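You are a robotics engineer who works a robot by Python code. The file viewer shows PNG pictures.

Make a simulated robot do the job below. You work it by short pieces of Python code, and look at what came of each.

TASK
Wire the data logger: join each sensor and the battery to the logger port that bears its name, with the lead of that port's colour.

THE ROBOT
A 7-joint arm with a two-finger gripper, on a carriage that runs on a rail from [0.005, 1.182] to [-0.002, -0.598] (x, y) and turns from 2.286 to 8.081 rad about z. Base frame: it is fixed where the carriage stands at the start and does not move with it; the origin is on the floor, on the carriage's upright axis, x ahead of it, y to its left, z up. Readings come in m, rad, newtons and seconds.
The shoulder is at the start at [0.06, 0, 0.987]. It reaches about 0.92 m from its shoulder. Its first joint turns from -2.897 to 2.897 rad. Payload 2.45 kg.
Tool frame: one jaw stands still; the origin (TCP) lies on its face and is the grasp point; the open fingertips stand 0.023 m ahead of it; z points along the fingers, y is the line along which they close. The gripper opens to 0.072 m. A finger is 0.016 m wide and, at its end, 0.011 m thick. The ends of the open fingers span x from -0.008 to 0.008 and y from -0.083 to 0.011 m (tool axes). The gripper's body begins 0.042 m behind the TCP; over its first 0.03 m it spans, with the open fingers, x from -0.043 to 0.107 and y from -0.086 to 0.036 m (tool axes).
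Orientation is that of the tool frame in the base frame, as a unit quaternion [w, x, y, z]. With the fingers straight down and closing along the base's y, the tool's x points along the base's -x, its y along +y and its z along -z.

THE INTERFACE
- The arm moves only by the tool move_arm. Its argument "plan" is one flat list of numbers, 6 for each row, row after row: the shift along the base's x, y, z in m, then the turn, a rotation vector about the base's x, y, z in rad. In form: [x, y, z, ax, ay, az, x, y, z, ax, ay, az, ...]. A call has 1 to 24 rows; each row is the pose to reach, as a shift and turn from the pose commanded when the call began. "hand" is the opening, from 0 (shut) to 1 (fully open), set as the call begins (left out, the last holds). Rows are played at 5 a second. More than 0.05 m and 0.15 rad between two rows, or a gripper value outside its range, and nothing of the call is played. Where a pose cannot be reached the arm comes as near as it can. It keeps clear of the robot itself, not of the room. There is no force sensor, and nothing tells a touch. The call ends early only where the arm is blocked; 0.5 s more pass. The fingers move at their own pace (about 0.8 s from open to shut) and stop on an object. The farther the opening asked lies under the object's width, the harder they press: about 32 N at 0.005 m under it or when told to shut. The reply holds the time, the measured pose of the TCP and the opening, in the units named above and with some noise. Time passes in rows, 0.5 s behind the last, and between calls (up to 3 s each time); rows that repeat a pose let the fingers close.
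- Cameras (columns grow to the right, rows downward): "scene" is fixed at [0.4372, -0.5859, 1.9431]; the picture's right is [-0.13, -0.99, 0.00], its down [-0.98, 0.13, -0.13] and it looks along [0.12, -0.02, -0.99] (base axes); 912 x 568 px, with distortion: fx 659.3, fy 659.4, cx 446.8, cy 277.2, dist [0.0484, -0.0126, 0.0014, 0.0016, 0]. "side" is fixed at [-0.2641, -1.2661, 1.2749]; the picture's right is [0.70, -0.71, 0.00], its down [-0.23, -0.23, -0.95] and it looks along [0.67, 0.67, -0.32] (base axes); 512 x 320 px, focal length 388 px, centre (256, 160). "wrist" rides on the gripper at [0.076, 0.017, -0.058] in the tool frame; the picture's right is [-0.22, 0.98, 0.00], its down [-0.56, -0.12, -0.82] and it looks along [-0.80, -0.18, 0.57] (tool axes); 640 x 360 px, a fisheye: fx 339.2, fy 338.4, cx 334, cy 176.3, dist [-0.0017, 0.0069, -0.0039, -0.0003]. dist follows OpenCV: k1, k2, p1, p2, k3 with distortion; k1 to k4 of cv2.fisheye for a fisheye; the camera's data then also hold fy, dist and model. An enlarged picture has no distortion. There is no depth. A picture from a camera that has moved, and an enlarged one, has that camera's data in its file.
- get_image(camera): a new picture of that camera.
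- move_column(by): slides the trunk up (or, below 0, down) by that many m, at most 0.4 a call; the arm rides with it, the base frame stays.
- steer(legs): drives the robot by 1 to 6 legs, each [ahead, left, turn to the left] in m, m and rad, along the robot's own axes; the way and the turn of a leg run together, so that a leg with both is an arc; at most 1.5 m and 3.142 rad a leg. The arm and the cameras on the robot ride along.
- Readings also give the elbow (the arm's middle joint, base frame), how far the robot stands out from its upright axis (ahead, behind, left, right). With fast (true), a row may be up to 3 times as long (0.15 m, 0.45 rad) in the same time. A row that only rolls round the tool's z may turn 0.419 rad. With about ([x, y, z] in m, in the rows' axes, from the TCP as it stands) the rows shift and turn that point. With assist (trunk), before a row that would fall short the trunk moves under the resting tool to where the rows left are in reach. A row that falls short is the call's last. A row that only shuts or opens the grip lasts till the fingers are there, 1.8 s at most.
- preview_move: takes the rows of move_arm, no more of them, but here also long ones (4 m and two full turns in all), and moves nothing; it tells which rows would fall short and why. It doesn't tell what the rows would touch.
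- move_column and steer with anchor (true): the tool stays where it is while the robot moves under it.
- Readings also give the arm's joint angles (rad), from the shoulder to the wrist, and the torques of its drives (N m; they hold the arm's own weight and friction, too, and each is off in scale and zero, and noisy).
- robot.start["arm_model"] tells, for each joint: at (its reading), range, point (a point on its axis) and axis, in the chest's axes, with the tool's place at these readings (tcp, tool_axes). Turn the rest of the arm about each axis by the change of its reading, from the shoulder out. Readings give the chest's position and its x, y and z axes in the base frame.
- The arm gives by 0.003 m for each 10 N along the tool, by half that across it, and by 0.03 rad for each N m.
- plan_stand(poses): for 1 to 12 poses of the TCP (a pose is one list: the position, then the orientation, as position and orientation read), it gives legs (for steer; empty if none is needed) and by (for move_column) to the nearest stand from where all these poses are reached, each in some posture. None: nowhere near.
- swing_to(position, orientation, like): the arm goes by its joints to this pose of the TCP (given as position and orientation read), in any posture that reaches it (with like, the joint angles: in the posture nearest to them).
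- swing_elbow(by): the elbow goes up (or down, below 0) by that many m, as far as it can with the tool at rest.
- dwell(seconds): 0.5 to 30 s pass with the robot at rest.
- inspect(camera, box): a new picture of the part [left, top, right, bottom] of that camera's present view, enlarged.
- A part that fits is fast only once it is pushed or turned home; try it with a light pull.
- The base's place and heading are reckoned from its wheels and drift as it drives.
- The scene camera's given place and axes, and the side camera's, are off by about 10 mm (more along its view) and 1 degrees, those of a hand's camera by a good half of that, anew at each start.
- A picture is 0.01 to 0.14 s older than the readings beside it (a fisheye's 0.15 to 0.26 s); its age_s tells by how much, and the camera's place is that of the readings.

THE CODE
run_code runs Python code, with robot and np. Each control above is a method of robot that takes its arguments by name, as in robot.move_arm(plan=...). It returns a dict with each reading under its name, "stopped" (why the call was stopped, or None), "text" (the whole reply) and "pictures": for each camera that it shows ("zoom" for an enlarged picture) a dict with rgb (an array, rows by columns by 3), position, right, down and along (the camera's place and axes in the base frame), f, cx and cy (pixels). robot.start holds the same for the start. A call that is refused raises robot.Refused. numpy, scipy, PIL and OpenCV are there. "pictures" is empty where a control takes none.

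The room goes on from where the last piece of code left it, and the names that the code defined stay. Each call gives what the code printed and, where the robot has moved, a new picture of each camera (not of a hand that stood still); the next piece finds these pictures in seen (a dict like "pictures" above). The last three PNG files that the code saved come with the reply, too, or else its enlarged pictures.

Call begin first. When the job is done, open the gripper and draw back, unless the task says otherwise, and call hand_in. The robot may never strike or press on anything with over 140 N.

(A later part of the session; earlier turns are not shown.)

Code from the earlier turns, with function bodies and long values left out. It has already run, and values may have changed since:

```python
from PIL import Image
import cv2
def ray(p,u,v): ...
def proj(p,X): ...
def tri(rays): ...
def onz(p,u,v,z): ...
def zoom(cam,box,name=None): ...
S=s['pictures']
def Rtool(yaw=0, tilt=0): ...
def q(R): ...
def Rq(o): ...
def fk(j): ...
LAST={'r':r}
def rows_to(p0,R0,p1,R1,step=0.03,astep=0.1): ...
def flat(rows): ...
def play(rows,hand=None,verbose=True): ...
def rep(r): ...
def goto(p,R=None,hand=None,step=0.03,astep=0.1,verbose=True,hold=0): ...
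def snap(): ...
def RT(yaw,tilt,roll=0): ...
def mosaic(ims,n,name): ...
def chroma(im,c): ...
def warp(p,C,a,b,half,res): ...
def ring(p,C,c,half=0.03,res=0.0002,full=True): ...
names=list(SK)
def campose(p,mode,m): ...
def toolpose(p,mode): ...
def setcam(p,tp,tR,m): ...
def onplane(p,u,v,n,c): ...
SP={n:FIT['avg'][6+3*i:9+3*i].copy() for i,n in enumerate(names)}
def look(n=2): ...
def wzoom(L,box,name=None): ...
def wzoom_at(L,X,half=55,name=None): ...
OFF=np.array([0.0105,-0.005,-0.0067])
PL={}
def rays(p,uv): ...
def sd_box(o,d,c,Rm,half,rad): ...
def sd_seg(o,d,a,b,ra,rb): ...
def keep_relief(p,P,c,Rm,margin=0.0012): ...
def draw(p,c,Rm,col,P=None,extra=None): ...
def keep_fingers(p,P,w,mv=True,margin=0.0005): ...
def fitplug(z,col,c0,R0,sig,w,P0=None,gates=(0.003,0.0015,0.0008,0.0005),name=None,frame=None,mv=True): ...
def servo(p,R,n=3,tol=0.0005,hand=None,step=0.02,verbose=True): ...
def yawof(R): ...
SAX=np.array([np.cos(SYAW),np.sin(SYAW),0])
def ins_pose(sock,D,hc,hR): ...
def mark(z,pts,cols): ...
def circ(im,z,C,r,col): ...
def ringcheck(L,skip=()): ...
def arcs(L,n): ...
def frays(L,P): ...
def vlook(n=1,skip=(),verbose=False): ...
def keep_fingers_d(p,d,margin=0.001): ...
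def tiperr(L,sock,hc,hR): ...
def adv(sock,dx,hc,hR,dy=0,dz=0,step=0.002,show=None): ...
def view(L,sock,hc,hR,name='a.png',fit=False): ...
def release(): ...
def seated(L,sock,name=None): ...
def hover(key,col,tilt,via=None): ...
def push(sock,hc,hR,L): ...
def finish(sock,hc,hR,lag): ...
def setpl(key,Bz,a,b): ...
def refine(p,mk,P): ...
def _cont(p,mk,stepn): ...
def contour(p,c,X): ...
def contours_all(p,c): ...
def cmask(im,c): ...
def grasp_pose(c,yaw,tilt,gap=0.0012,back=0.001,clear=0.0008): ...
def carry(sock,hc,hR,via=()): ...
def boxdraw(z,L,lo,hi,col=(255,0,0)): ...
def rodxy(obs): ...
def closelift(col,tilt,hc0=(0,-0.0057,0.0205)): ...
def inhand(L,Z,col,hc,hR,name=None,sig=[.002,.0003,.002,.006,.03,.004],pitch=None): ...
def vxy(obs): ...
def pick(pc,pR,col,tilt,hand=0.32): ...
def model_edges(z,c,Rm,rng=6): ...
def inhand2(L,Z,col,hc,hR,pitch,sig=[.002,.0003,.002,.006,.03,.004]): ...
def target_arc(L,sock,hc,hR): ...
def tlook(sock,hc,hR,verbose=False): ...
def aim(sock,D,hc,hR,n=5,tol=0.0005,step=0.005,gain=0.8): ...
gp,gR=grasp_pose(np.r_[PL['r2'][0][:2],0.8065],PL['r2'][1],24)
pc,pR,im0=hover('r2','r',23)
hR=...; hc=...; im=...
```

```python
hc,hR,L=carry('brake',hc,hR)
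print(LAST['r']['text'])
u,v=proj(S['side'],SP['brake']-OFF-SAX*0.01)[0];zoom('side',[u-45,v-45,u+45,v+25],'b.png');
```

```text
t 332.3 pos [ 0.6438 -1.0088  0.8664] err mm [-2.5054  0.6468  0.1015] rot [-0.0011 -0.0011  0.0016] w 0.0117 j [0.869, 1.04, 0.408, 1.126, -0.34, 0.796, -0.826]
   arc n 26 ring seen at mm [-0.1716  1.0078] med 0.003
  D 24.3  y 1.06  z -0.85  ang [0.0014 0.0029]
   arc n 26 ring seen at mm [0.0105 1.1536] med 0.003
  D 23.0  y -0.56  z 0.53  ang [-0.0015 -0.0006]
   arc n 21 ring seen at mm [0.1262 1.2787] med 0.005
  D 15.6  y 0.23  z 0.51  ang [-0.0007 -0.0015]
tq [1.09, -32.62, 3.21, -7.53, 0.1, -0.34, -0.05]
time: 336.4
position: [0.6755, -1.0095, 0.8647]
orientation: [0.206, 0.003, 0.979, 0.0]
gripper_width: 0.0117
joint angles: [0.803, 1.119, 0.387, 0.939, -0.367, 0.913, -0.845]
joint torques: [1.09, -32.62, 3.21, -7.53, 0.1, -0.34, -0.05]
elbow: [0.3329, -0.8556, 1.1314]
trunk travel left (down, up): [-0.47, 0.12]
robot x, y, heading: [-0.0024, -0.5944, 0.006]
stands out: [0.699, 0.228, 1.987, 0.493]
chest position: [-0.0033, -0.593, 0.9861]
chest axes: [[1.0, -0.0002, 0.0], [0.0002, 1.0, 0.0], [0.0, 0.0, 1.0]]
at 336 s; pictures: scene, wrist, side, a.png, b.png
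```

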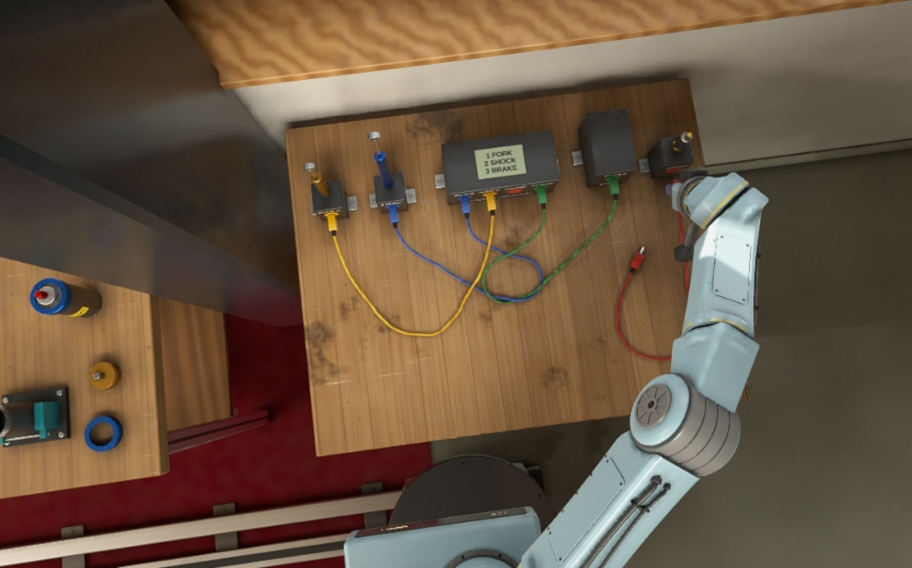

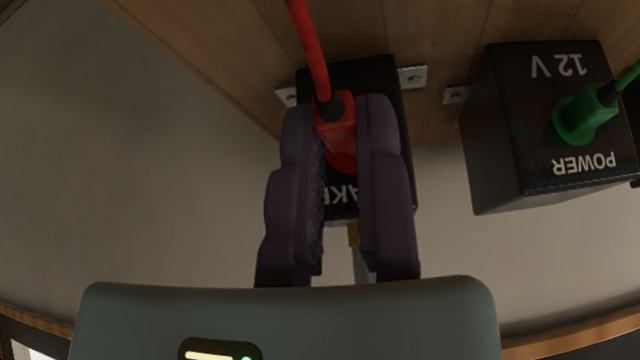

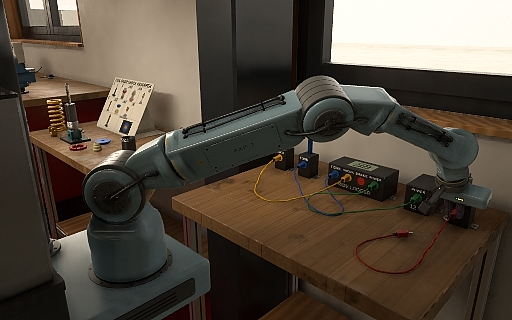

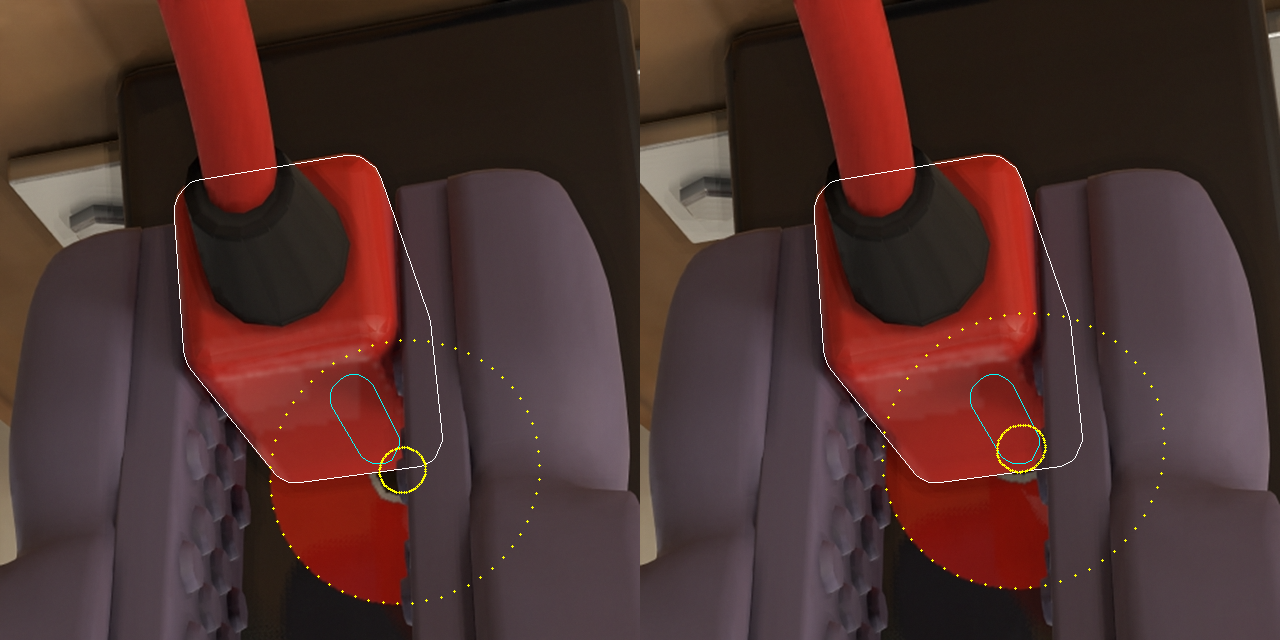

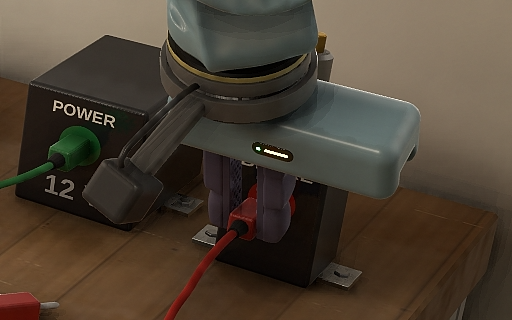

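```python
ok,L,lag=push('brake',hc,hR,L)
print(ok,lag)
if ok: finish('brake',hc,hR,lag)
else: view(L,'brake',hc,hR)
```

```text
cmdD 13.0  D 12.1  y -0.05  z 0.19  ang [-0.0013 -0.0017] w 0.0117 tq [0.32, -33.41, 3.21, -7.27, 0.02, -0.39, 0.03]
  cmdD 9.0  D 9.8  y -0.73  z -0.27  ang [-0.0005 -0.0015] w 0.0117 tq [0.97, -32.82, 3.14, -7.37, -0.02, -0.51, 0.1]
  cmdD 5.0  D 5.4  y -0.39  z 0.75  ang [-0.0027 -0.0038] w 0.0117 tq [-0.35, -33.71, 3.88, -7.8, 0.17, -0.51, -0.06]
  cmdD 1.0  D 3.4  y 0.01  z 0.16  ang [-0.0005 -0.0074] w 0.0117 tq [-0.63, -33.63, 4.46, -8.84, 0.35, -1.27, -0.01]
  cmdD -1.0  D -0.0  y 0.21  z -0.24  ang [ 0.0001 -0.0089] w 0.0117 tq [-0.76, -35.24, 4.18, -9.85, 0.31, -1.34, 0.0]
  cmdD -3.0  D -0.9  y -0.02  z 0.02  ang [-0.0002 -0.0089] w 0.0117 tq [-0.25, -34.98, 3.76, -9.89, 0.21, -1.44, 0.04]
  cmdD -5.0  D -1.7  y -0.40  z 0.43  ang [-0.0015 -0.0092] w 0.0117 tq [-0.56, -35.44, 4.05, -10.18, 0.31, -1.51, 0.06]
  cmdD -7.0  D -2.0  y 0.09  z -0.58  ang [-0.0004 -0.0139] w 0.0117 tq [-2.18, -36.31, 5.25, -12.03, 0.55, -2.5, 0.0]
  cmdD -9.0  D -1.9  y -0.49  z -0.09  ang [-0.0014 -0.0185] w 0.0117 tq [-3.67, -37.31, 6.69, -13.2, 0.72, -3.1, 0.02]
True 0.008571347770481722
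  cmdD -0.4  D -2.0  y 0.23  z 0.91  ang [-0.0005 -0.0017] w 0.0117 tq [1.0, -33.69, 2.83, -7.3, 0.02, -0.42, -0.03]
  cmdD 1.6  D -1.8  y 0.32  z 1.19  ang [0.0011 0.0032] w 0.0117 tq [2.67, -32.62, 1.83, -6.95, -0.28, 0.14, 0.01]
  cmdD -0.9  D -1.6  y 0.13  z 0.33  ang [ 0.0012 -0.0007] w 0.0117 tq [1.86, -33.38, 2.71, -8.6, -0.27, -0.51, 0.11]
t 353.3 pos [ 0.6878 -1.0067  0.9003] err mm [-1.9234  0.257   2.4599] rot [ 0.0006 -0.0021  0.0011] w 0.0218 j [0.77, 1.108, 0.372, 0.843, -0.382, 1.031, -0.873]
   rings [] corr mm [0. 0. 0.] [0. 0. 0.] med -1.000
fit n 81 med mm 0.015 dx mm [ 1.2013 -0.1588  0.6753] rot [0.0081 0.0042 0.0086]
at 354 s; pictures: scene, wrist, side, a.png, b.png
```

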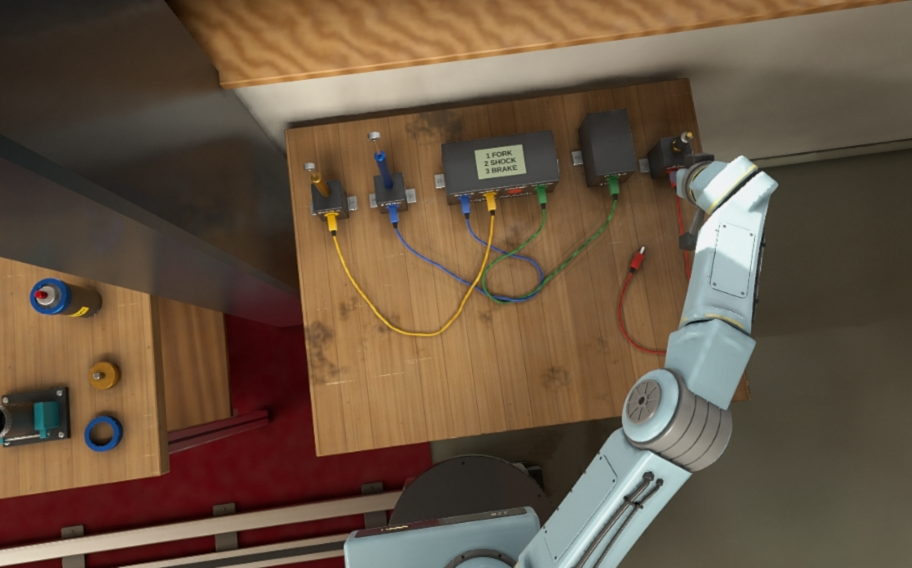

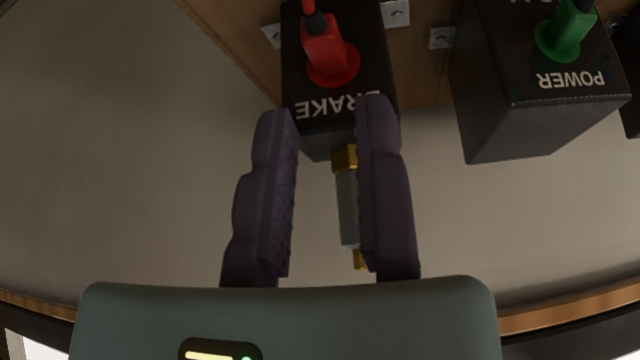

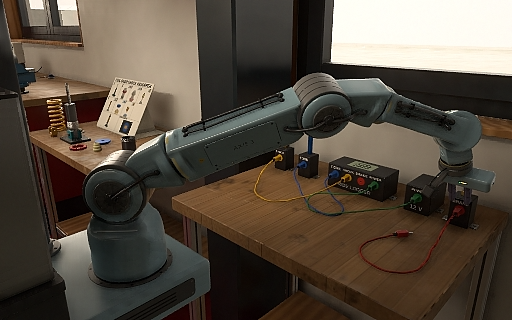

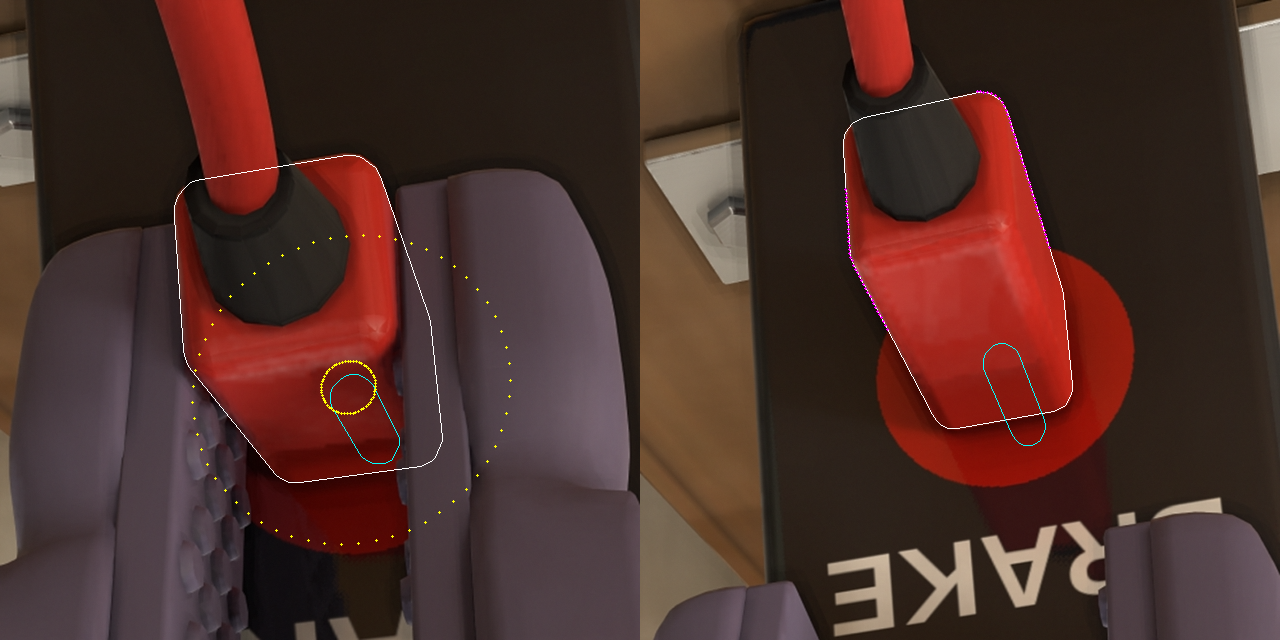

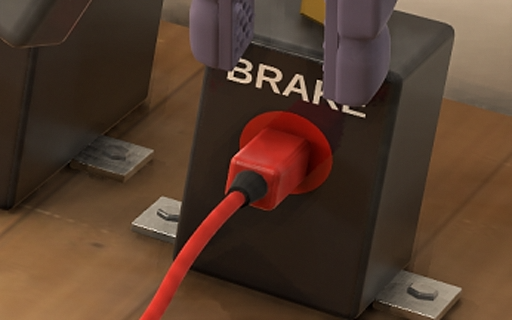

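```python
PL['r1']=(PL['r1'][0]+[-0.003,0,0],PL['r1'][1])
pc,pR,im0=hover('r1','r',15,via=[[0.63,-1.0,0.91]])
hc,hR,im=pick(pc,pR,'r',15)
if hc is not None:
    L=look(1);Z=wzoom_at(L,L['tp']+L['tR'].apply(hc),60)
    hc,hR,im2=inhand2(L,Z,'r',hc,hR,15);im=np.hstack([im[:,:640],im2])
Image.fromarray(np.hstack([im0,im])).save('a.png')
```

```text
fit n 149 med mm 0.019 dx mm [ 0.3055  0.076  -0.3598] rot [-0.0046  0.0105 -0.0438]
plug [ 0.5741 -0.9385  0.8061] yaw -0.6262033459769961
fit n 167 med mm 0.012 dx mm [ 0.5489  0.453  -0.2065] rot [-0.0028 -0.0003  0.0005]
  servo err mm [0.0389 0.582  0.6626] [-0.0057 -0.0004  0.0018]
fit n 129 med mm 0.010 dx mm [ 0.4076 -1.0786 -0.5877] rot [-0.0001  0.0008 -0.001 ]
before closing [-0.6942 -9.8629 20.1845]
t 366.5 pos [ 0.5774 -0.9282  0.8658] err mm [0.0079 0.1581 1.7516] rot [ 0.0019 -0.0021 -0.0014] w 0.0119 j [0.593, 0.796, 0.045, 1.566, -0.244, 0.609, -0.021]
fit n 48 med mm 0.030 dx mm [-0.8506  0.044   0.3554] rot [-0.0011  0.0235 -0.0009]
in hand c mm [-1.5448 -5.806  20.5399] pitch deg 16.35 side 0.06 tip [-28.4129  -5.7743  28.4206] w 0.0119
fit n 91 med mm 0.042 dx mm [ 0.042   0.0469 -0.195 ] rot [-0.0009  0.0127 -0.0004]
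fit n 96 med mm 0.043 dx mm [ 0.0632  0.0816 -0.071 ] rot [-0.0011  0.015  -0.0012]
in hand c mm [-1.4395 -5.7684 20.2739] pitch deg 15.86 side 0.08 tip [-28.3739  -5.7275  27.9249] w 0.0119
at 367 s; pictures: scene, wrist, side, a.png
```

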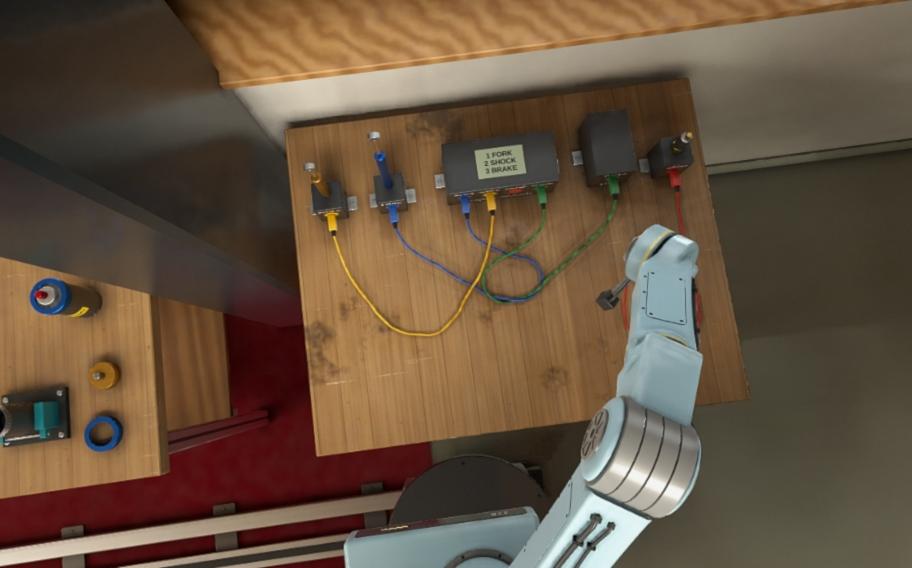

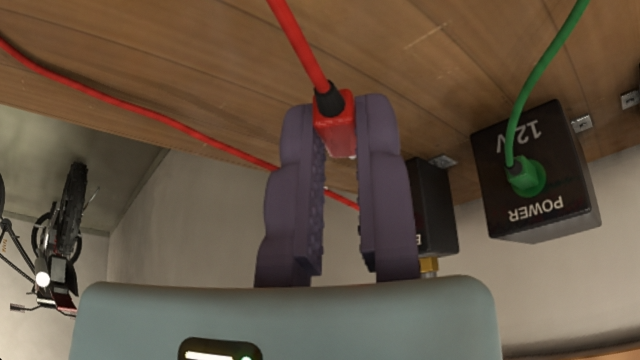

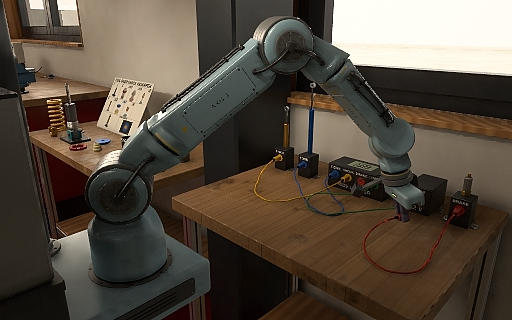

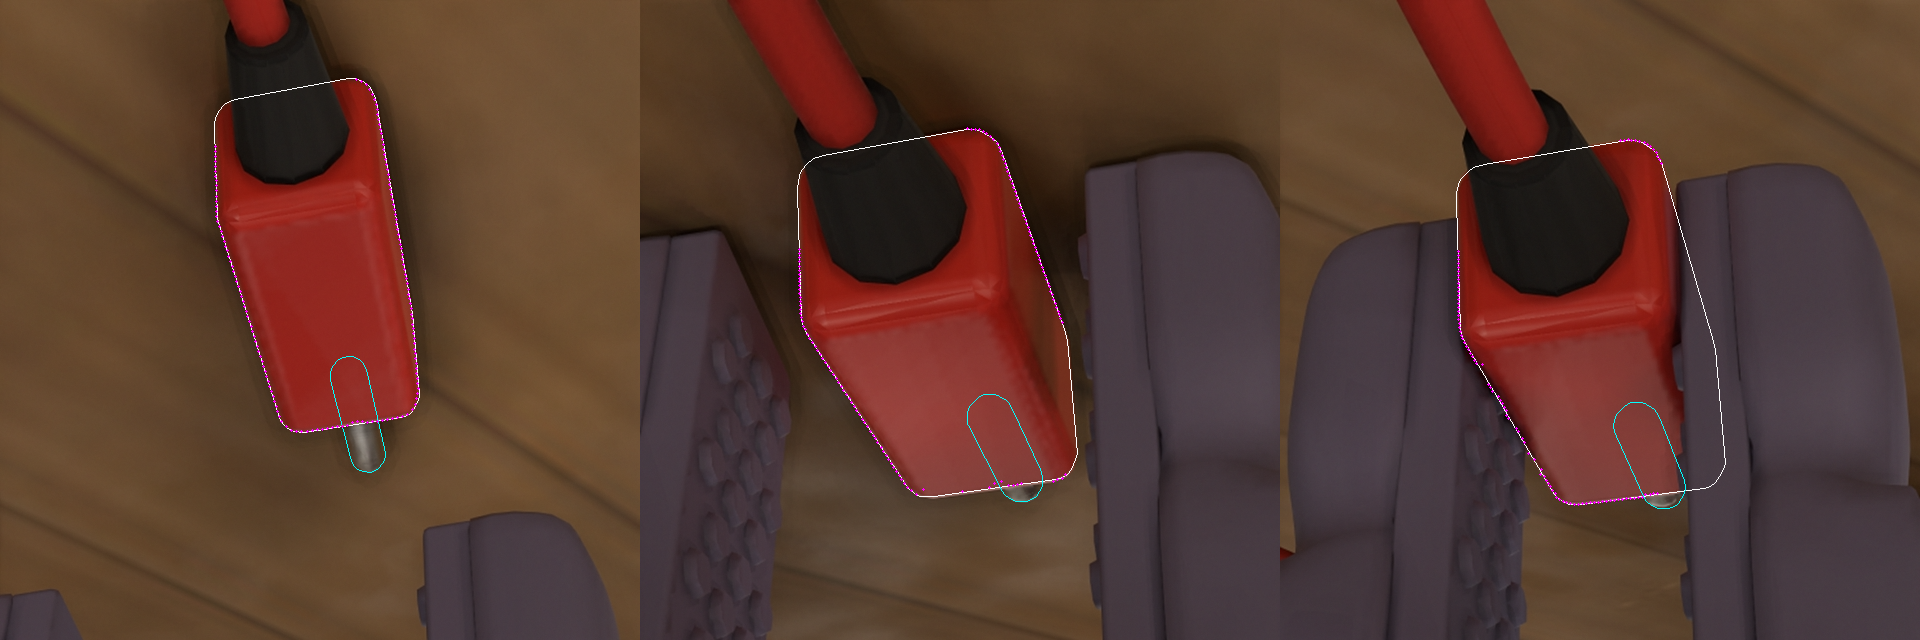

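```python
goto([0.585,-0.90,0.895],RT(-0.4,15),step=0.012,astep=0.06,verbose=False)
goto([0.615,-0.78,0.895],RT(0,15),step=0.012,astep=0.06,verbose=False)
goto([0.645,-0.738,0.892],RT(0,15),step=0.012,astep=0.06)
L=look(1);Z=wzoom_at(L,L['tp']+L['tR'].apply(hc),60)
hc,hR,im2=inhand2(L,Z,'r',hc,hR,15.5);Image.fromarray(im2).save('b.png')
hc,hR,L=carry('Lbrake',hc,hR)
zoom('side',[310,150,400,225],'c.png');
```

```text
t 372.8 pos [ 0.6429 -0.7389  0.892 ] err mm [-2.1 -0.9  0. ] rot [-0.0012 -0.003  -0.0062] w 0.0116 j [0.414, 0.738, 0.237, 1.614, -0.349, 0.642, -0.272]
fit n 103 med mm 0.035 dx mm [ 0.275  -0.036  -0.2441] rot [0.0003 0.0065 0.0018]
fit n 106 med mm 0.032 dx mm [ 0.0363 -0.0212 -0.0436] rot [0.0002 0.007  0.0017]
in hand c mm [-1.1282 -5.7212 19.9862] pitch deg 15.90 side -0.10 tip [-28.0571  -5.7684  27.6566] w 0.0116
t 374.2 pos [ 0.6496 -0.7353  0.8664] err mm [-1.3486  1.914  -0.1437] rot [-0.0034 -0.0015  0.0006] w 0.0116 j [0.398, 0.784, 0.225, 1.616, -0.34, 0.565, -0.239]
   arc n 38 ring seen at mm [0.7516 0.108 ] med 0.003
  D 23.4  y 0.51  z -2.59  ang [0.0006 0.0011]
   arc n 31 ring seen at mm [0.397  0.8847] med 0.007
  D 23.5  y -0.95  z 0.53  ang [-0.0001  0.0023]
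   arc n 24 ring seen at mm [0.885  1.1342] med 0.008
  D 17.9  y -0.19  z 0.61  ang [0.0014 0.0016]
   arc n 23 ring seen at mm [0.494 0.498] med 0.004
  D 17.2  y -0.29  z 0.64  ang [0.0009 0.0024]
   arc n 23 ring seen at mm [0.2906 0.7722] med 0.006
  D 16.1  y -0.45  z -0.46  ang [0.0008 0.0016]
   arc n 24 ring seen at mm [0.6254 0.3659] med 0.011
  D 16.9  y -0.33  z 0.01  ang [0.0005 0.0021]
tq [0.88, -28.43, 1.94, -6.71, -0.15, -0.37, -0.03]
at 382 s; pictures: scene, wrist, side, b.png, a.png, c.png
```

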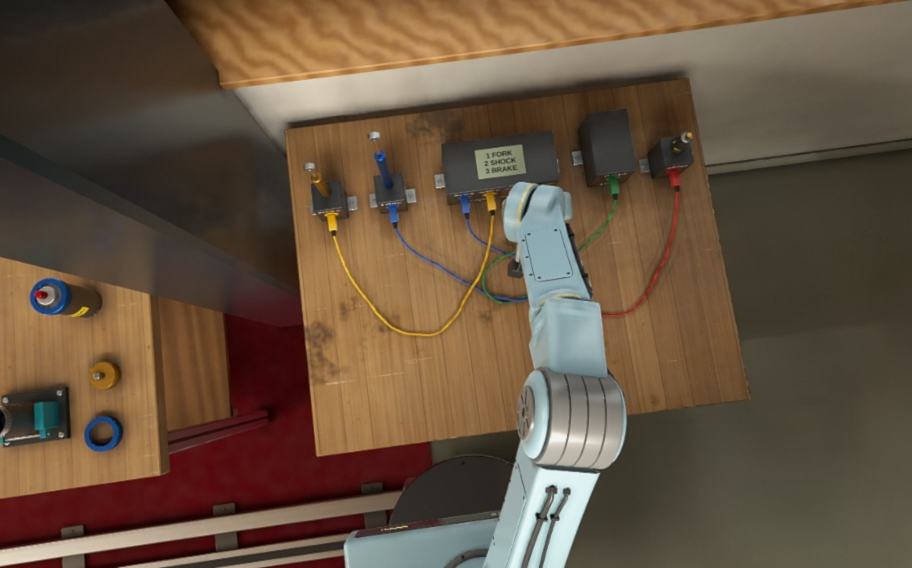

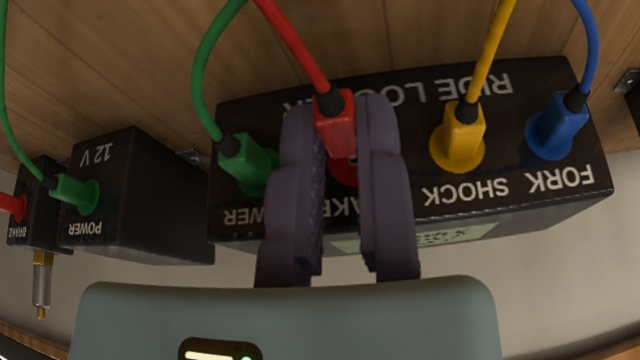

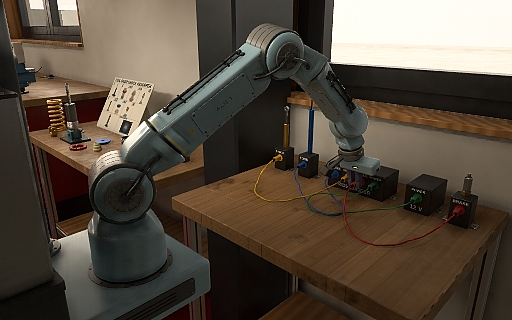

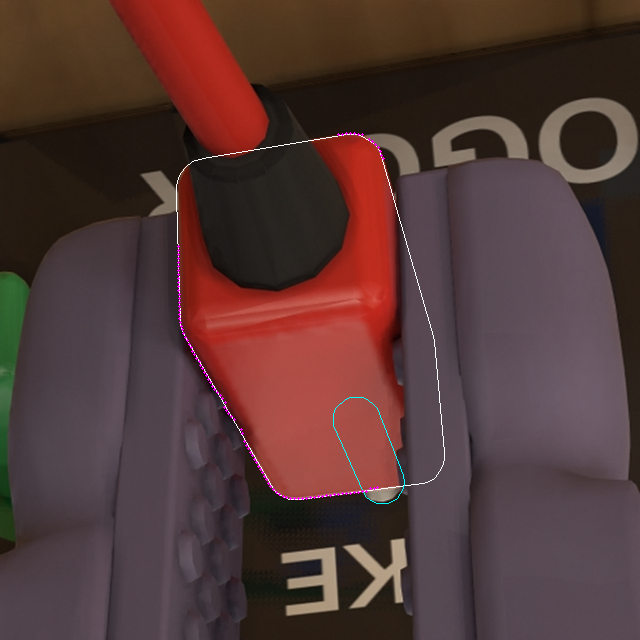

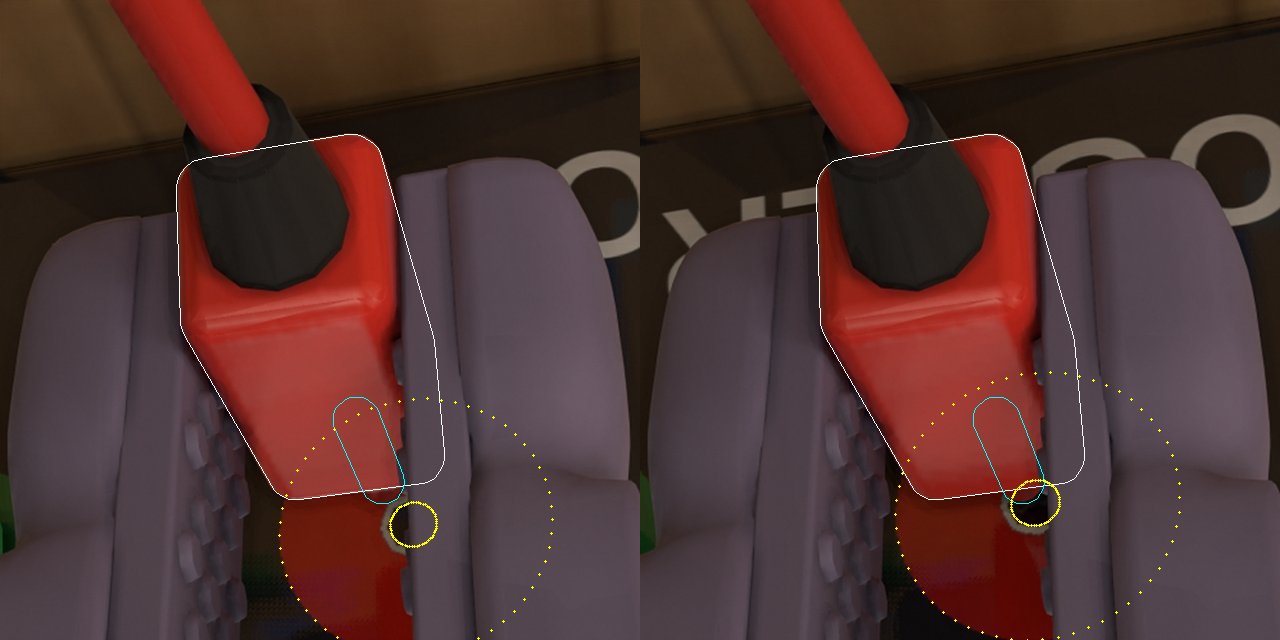

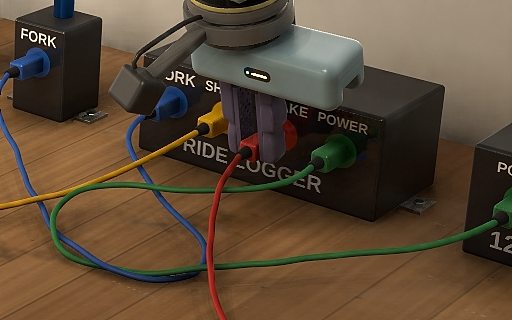

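```python
ok,L,lag=push('Lbrake',hc,hR,L)
print(ok,lag)
if ok: finish('Lbrake',hc,hR,lag)
else: view(L,'Lbrake',hc,hR)
```

```text
cmdD 13.0  D 12.6  y 1.15  z 2.17  ang [0.0003 0.0015] w 0.0116 tq [1.19, -28.14, 2.13, -6.97, -0.09, -0.31, 0.02]
  cmdD 9.0  D 10.1  y 1.09  z 0.54  ang [ 0.     -0.0011] w 0.0116 tq [0.33, -30.67, 2.54, -8.42, -0.18, -0.74, 0.03]
  cmdD 5.0  D 5.0  y 0.48  z 0.88  ang [-0.0014 -0.0002] w 0.0116 tq [-0.11, -29.48, 3.42, -8.17, -0.05, -0.88, -0.01]
  cmdD 1.0  D 3.4  y 0.78  z 0.30  ang [-0.0007 -0.0077] w 0.0116 tq [0.14, -30.55, 2.95, -11.2, -0.06, -1.75, -0.02]
  cmdD -1.0  D 2.9  y 0.34  z 0.75  ang [-0.004  -0.0083] w 0.0116 tq [-1.34, -29.78, 3.67, -10.72, -0.02, -1.84, -0.04]
  cmdD -3.0  D 0.2  y 0.70  z 0.17  ang [-0.0019 -0.006 ] w 0.0116 tq [-0.85, -29.87, 3.38, -9.46, 0.1, -1.42, -0.05]
  cmdD -5.0  D -0.9  y 1.27  z 0.44  ang [-0.0025 -0.0068] w 0.0116 tq [-0.88, -30.58, 4.42, -11.09, 0.06, -1.93, -0.01]
  cmdD -7.0  D -0.5  y 0.72  z 0.01  ang [-0.0037 -0.0139] w 0.0116 tq [-1.0, -33.16, 4.66, -13.63, -0.04, -2.72, -0.02]
True 0.006626797110361574
  cmdD -0.4  D -0.4  y 1.20  z 0.54  ang [ 0.0008 -0.0014] w 0.0116 tq [0.79, -31.29, 2.55, -7.61, -0.12, -0.5, 0.03]
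  cmdD 1.6  D -0.5  y 1.11  z 1.35  ang [0.0012 0.0021] w 0.0116 tq [0.74, -31.51, 2.31, -6.17, -0.13, 0.17, -0.04]
  cmdD -0.9  D -1.0  y 1.16  z 0.10  ang [ 0.0017 -0.0006] w 0.0116 tq [1.12, -30.77, 2.78, -7.79, -0.08, -0.4, 0.03]
t 397.4 pos [ 0.6932 -0.731   0.8975] err mm [-0.1222  2.5143 -0.4882] rot [0.0035 0.0005 0.0021] w 0.0217 j [0.379, 0.829, 0.257, 1.407, -0.398, 0.766, -0.283]
   rings [] corr mm [0. 0. 0.] [0. 0. 0.] med -1.000
fit n 91 med mm 0.011 dx mm [ 0.7499  1.1621 -0.0253] rot [0.0152 0.0011 0.0054]
at 398 s; pictures: scene, wrist, side, a.png, b.png
```

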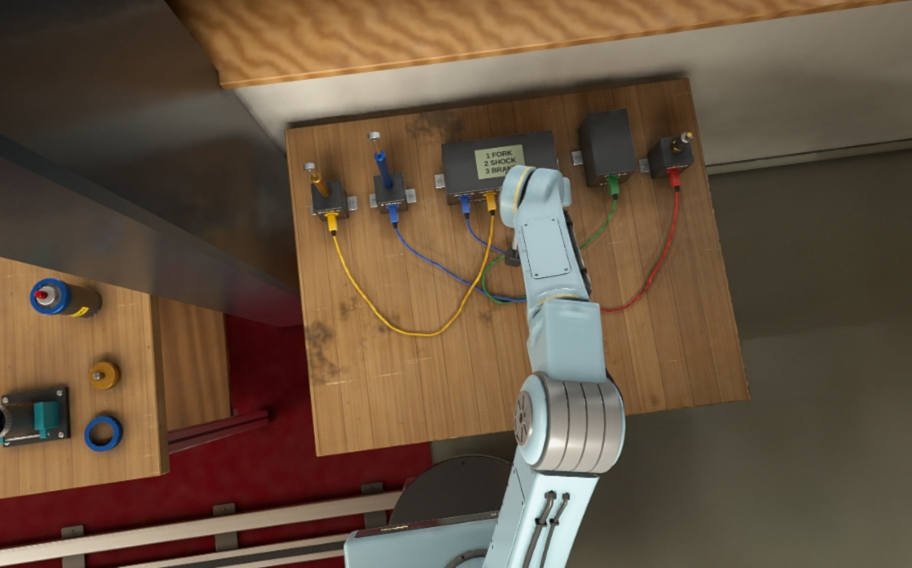

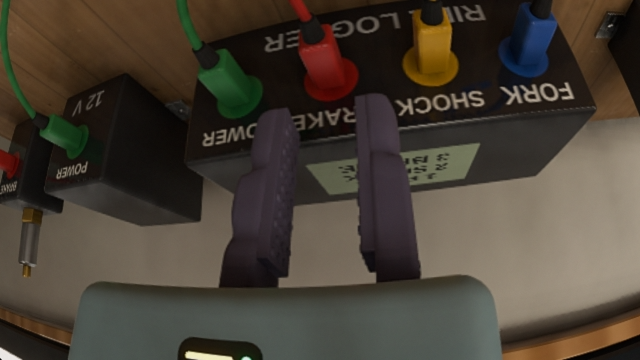

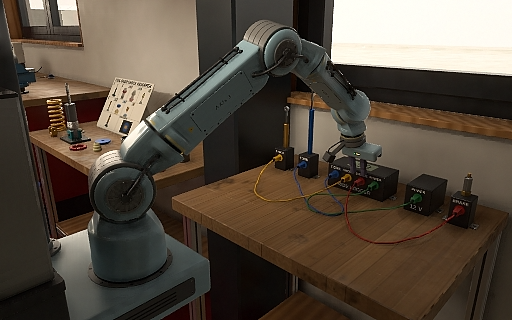

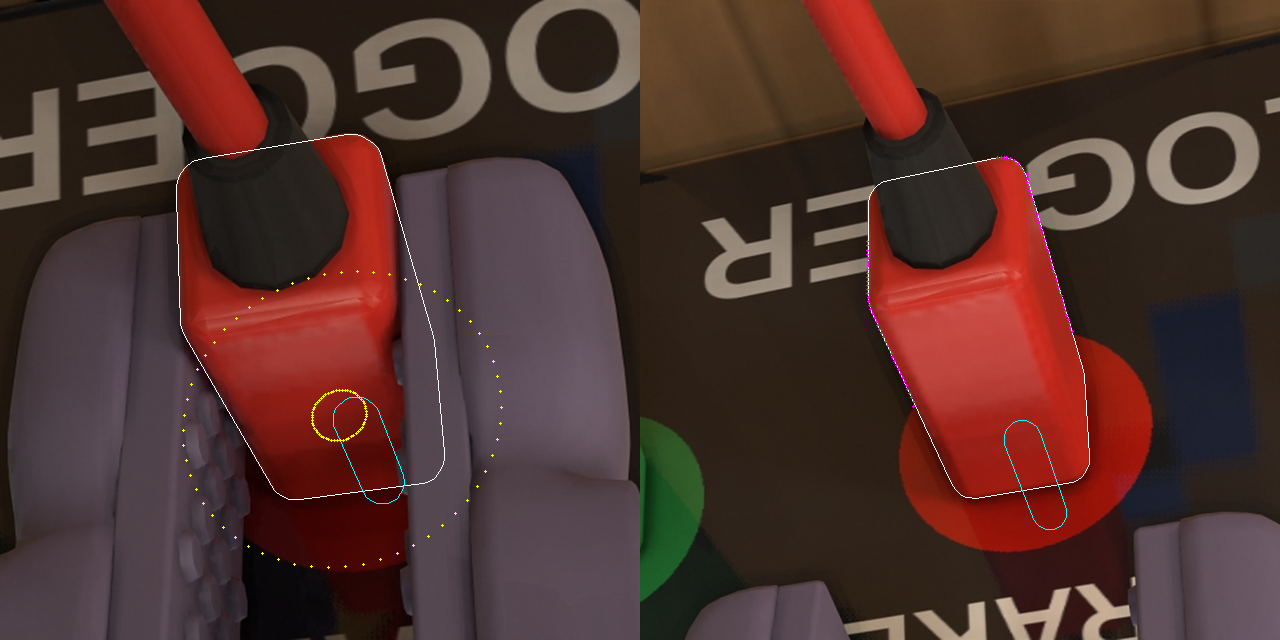

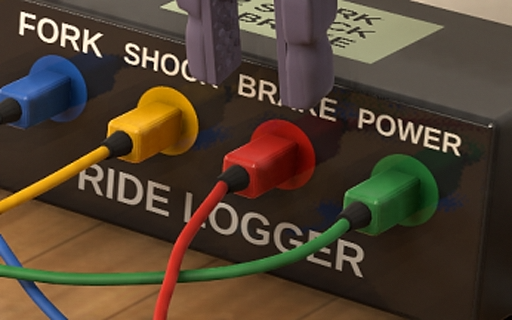

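```python
goto([0.62,-0.74,0.95],step=0.02,verbose=False)
goto([0.36,-0.95,1.08],RT(0,0),hand=1.0,step=0.03)
robot.dwell(seconds=3)
ims=[];ims2=[]
for n in names:
    u,v=proj(S['scene'],SP[n]-OFF-SAX*0.012)[0];z=zoom('scene',[u-38,v-24,u+38,v+24]);h,w=z['rgb'].shape[:2]
    ims.append(cv2.resize(z['rgb'][:,w//2-230:w//2+230],(460,570)))
    u,v=proj(S['side'],SP[n]-OFF-SAX*0.012)[0];z=zoom('side',[u-22,v-16,u+22,v+12]);ims2.append(cv2.resize(z['rgb'],(480,300)))
mosaic(ims,4,'a.png');mosaic(ims2,4,'b.png')
zoom('side',[240,120,500,280],'c.png');
```

```text
t 402.2 pos [ 0.3577 -0.9487  1.08  ] err mm [-2.3  1.3  0. ] rot [-0.004 -0.002  0.   ] w 0.0721 j [1.044, 0.298, 0.229, 1.719, -0.449, 1.333, -1.168]
at 405 s; pictures: scene, wrist, side, a.png, b.png, c.png
```

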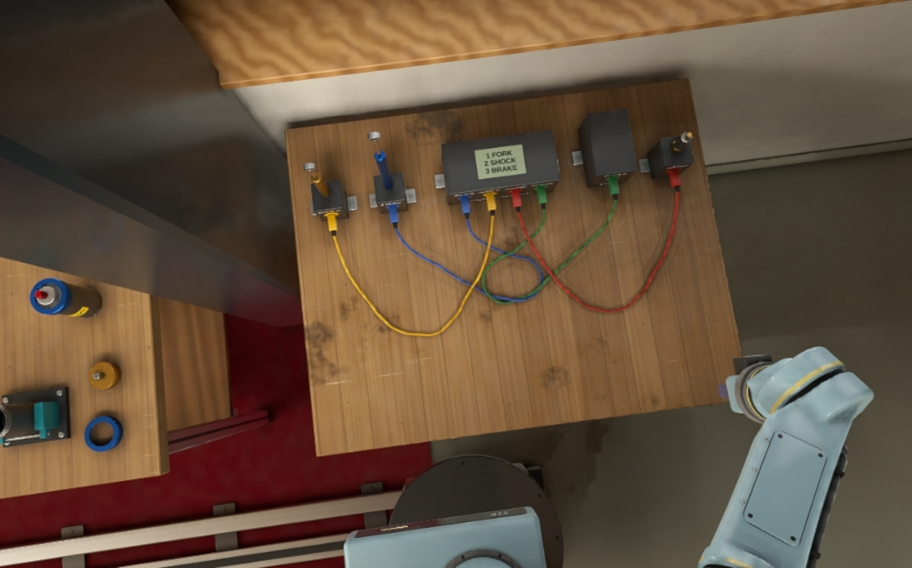

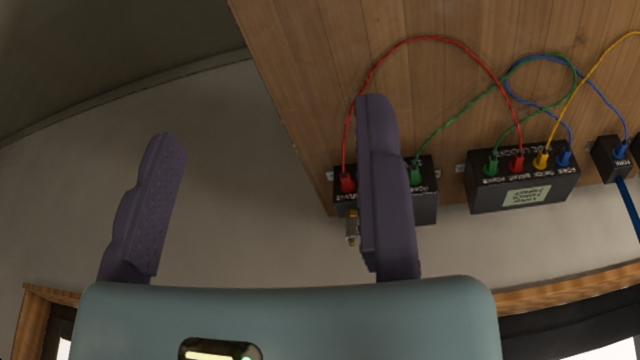

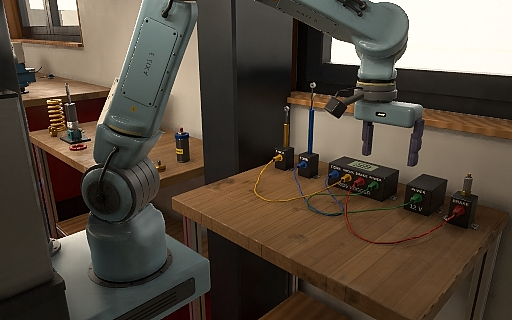

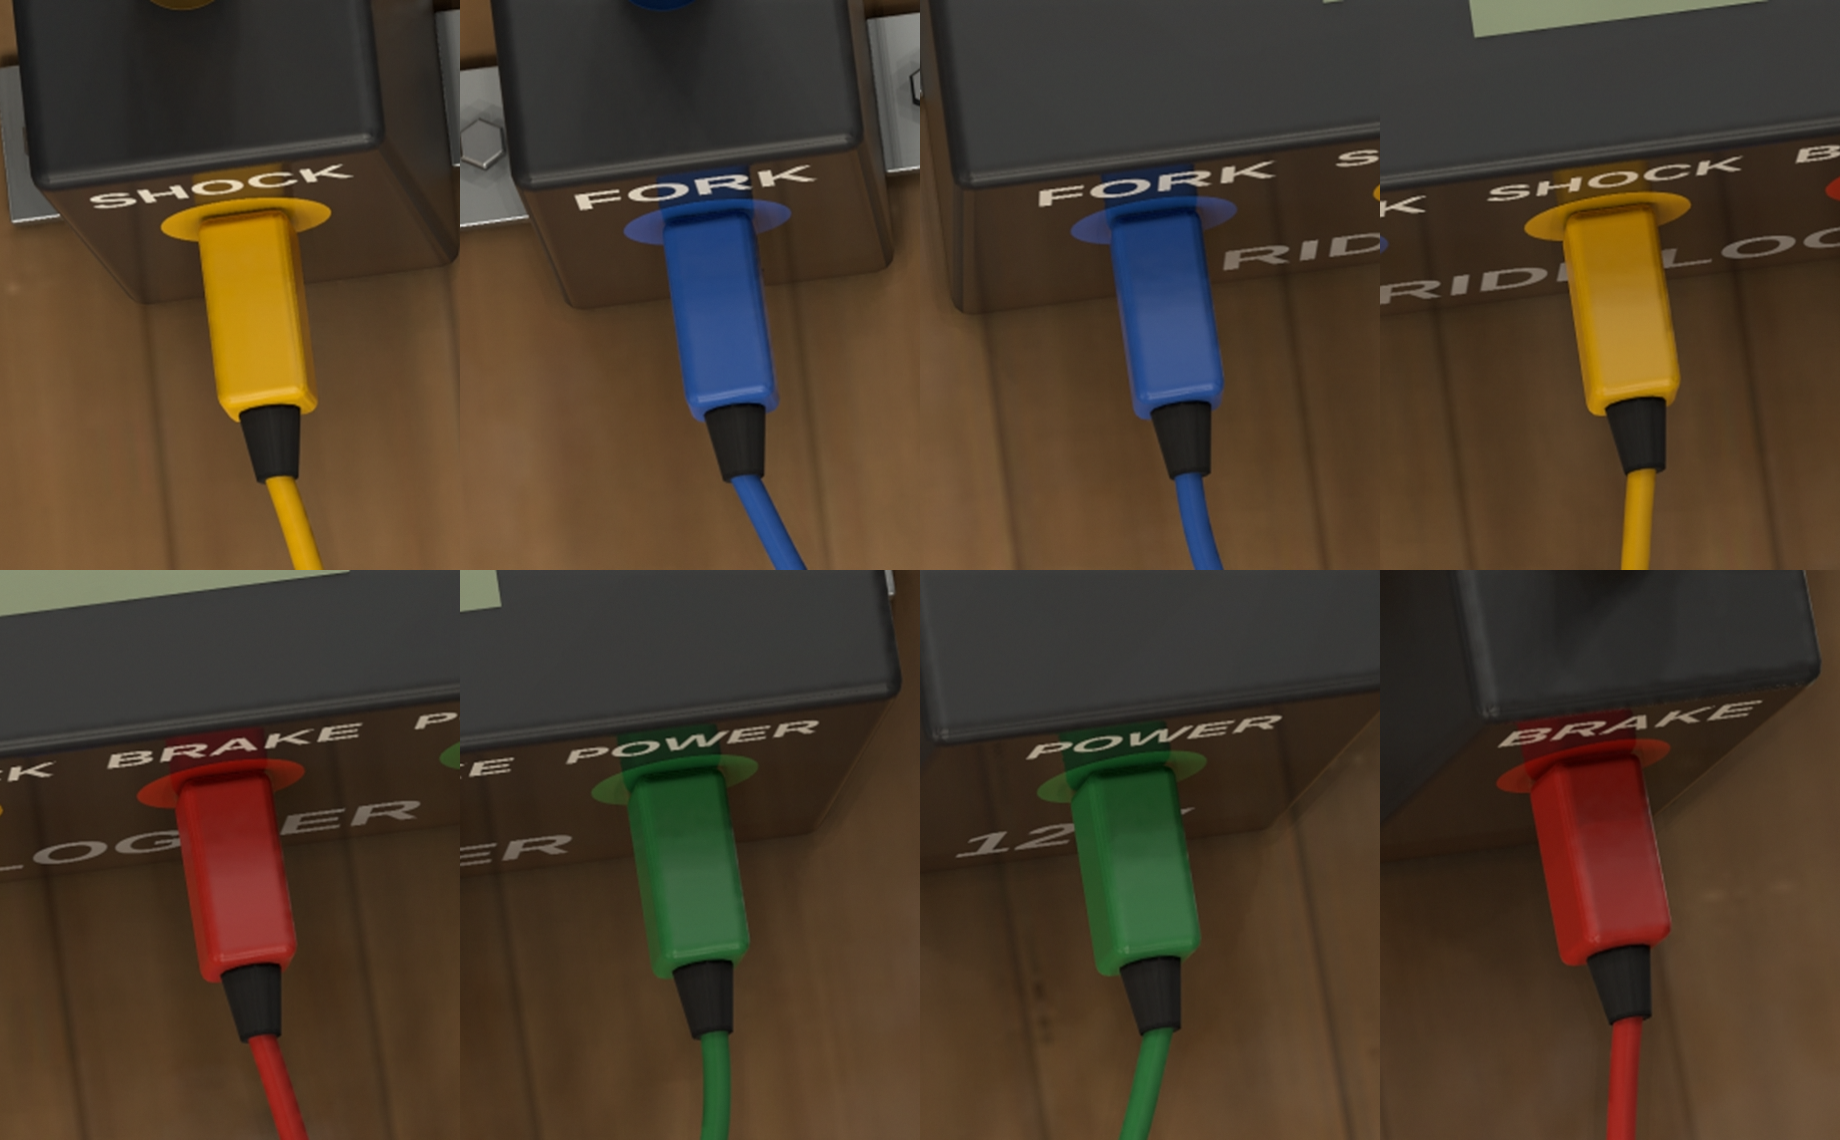

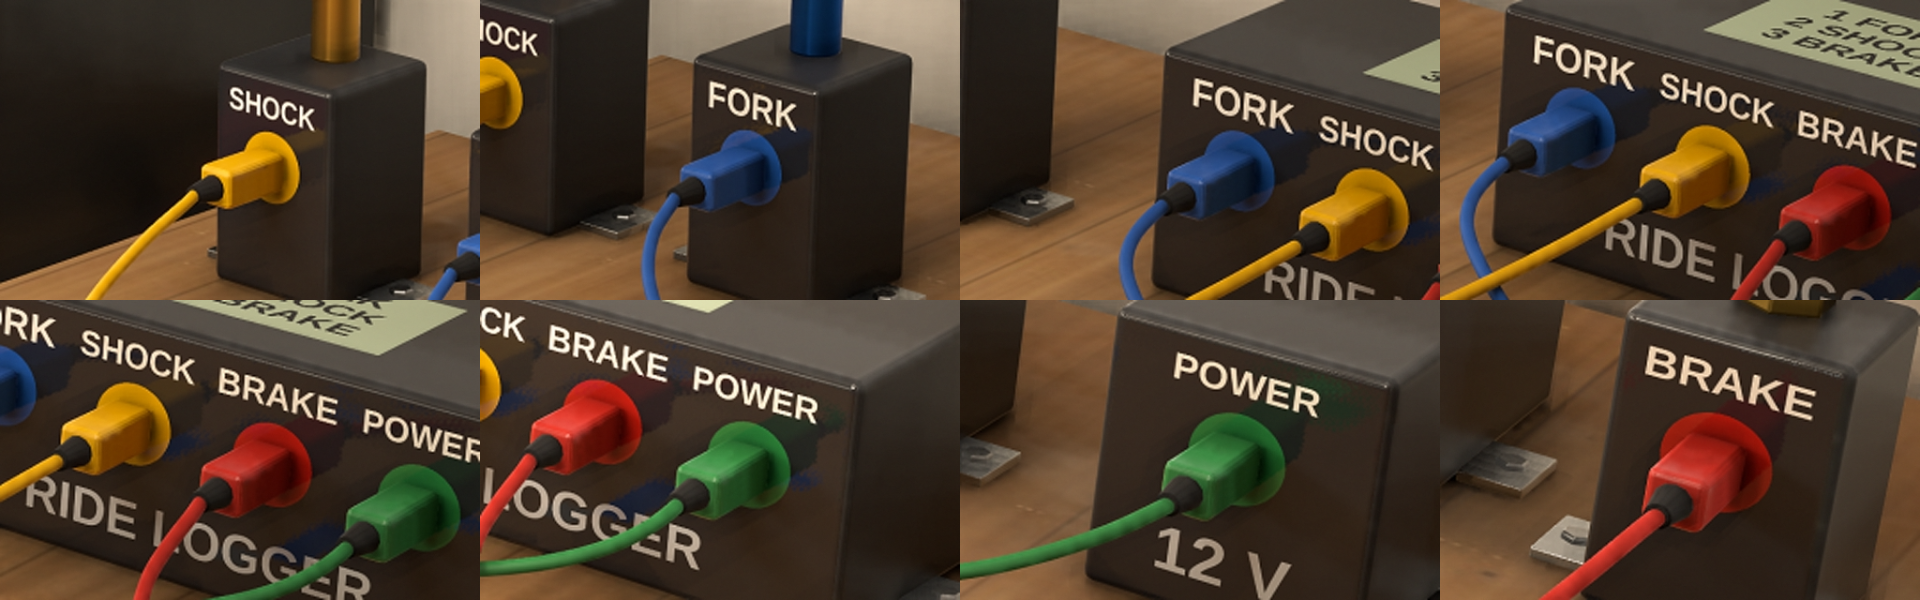

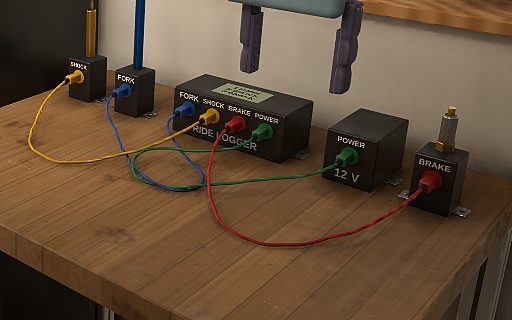

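Request:
hand_in()

```text
Handed in.
```

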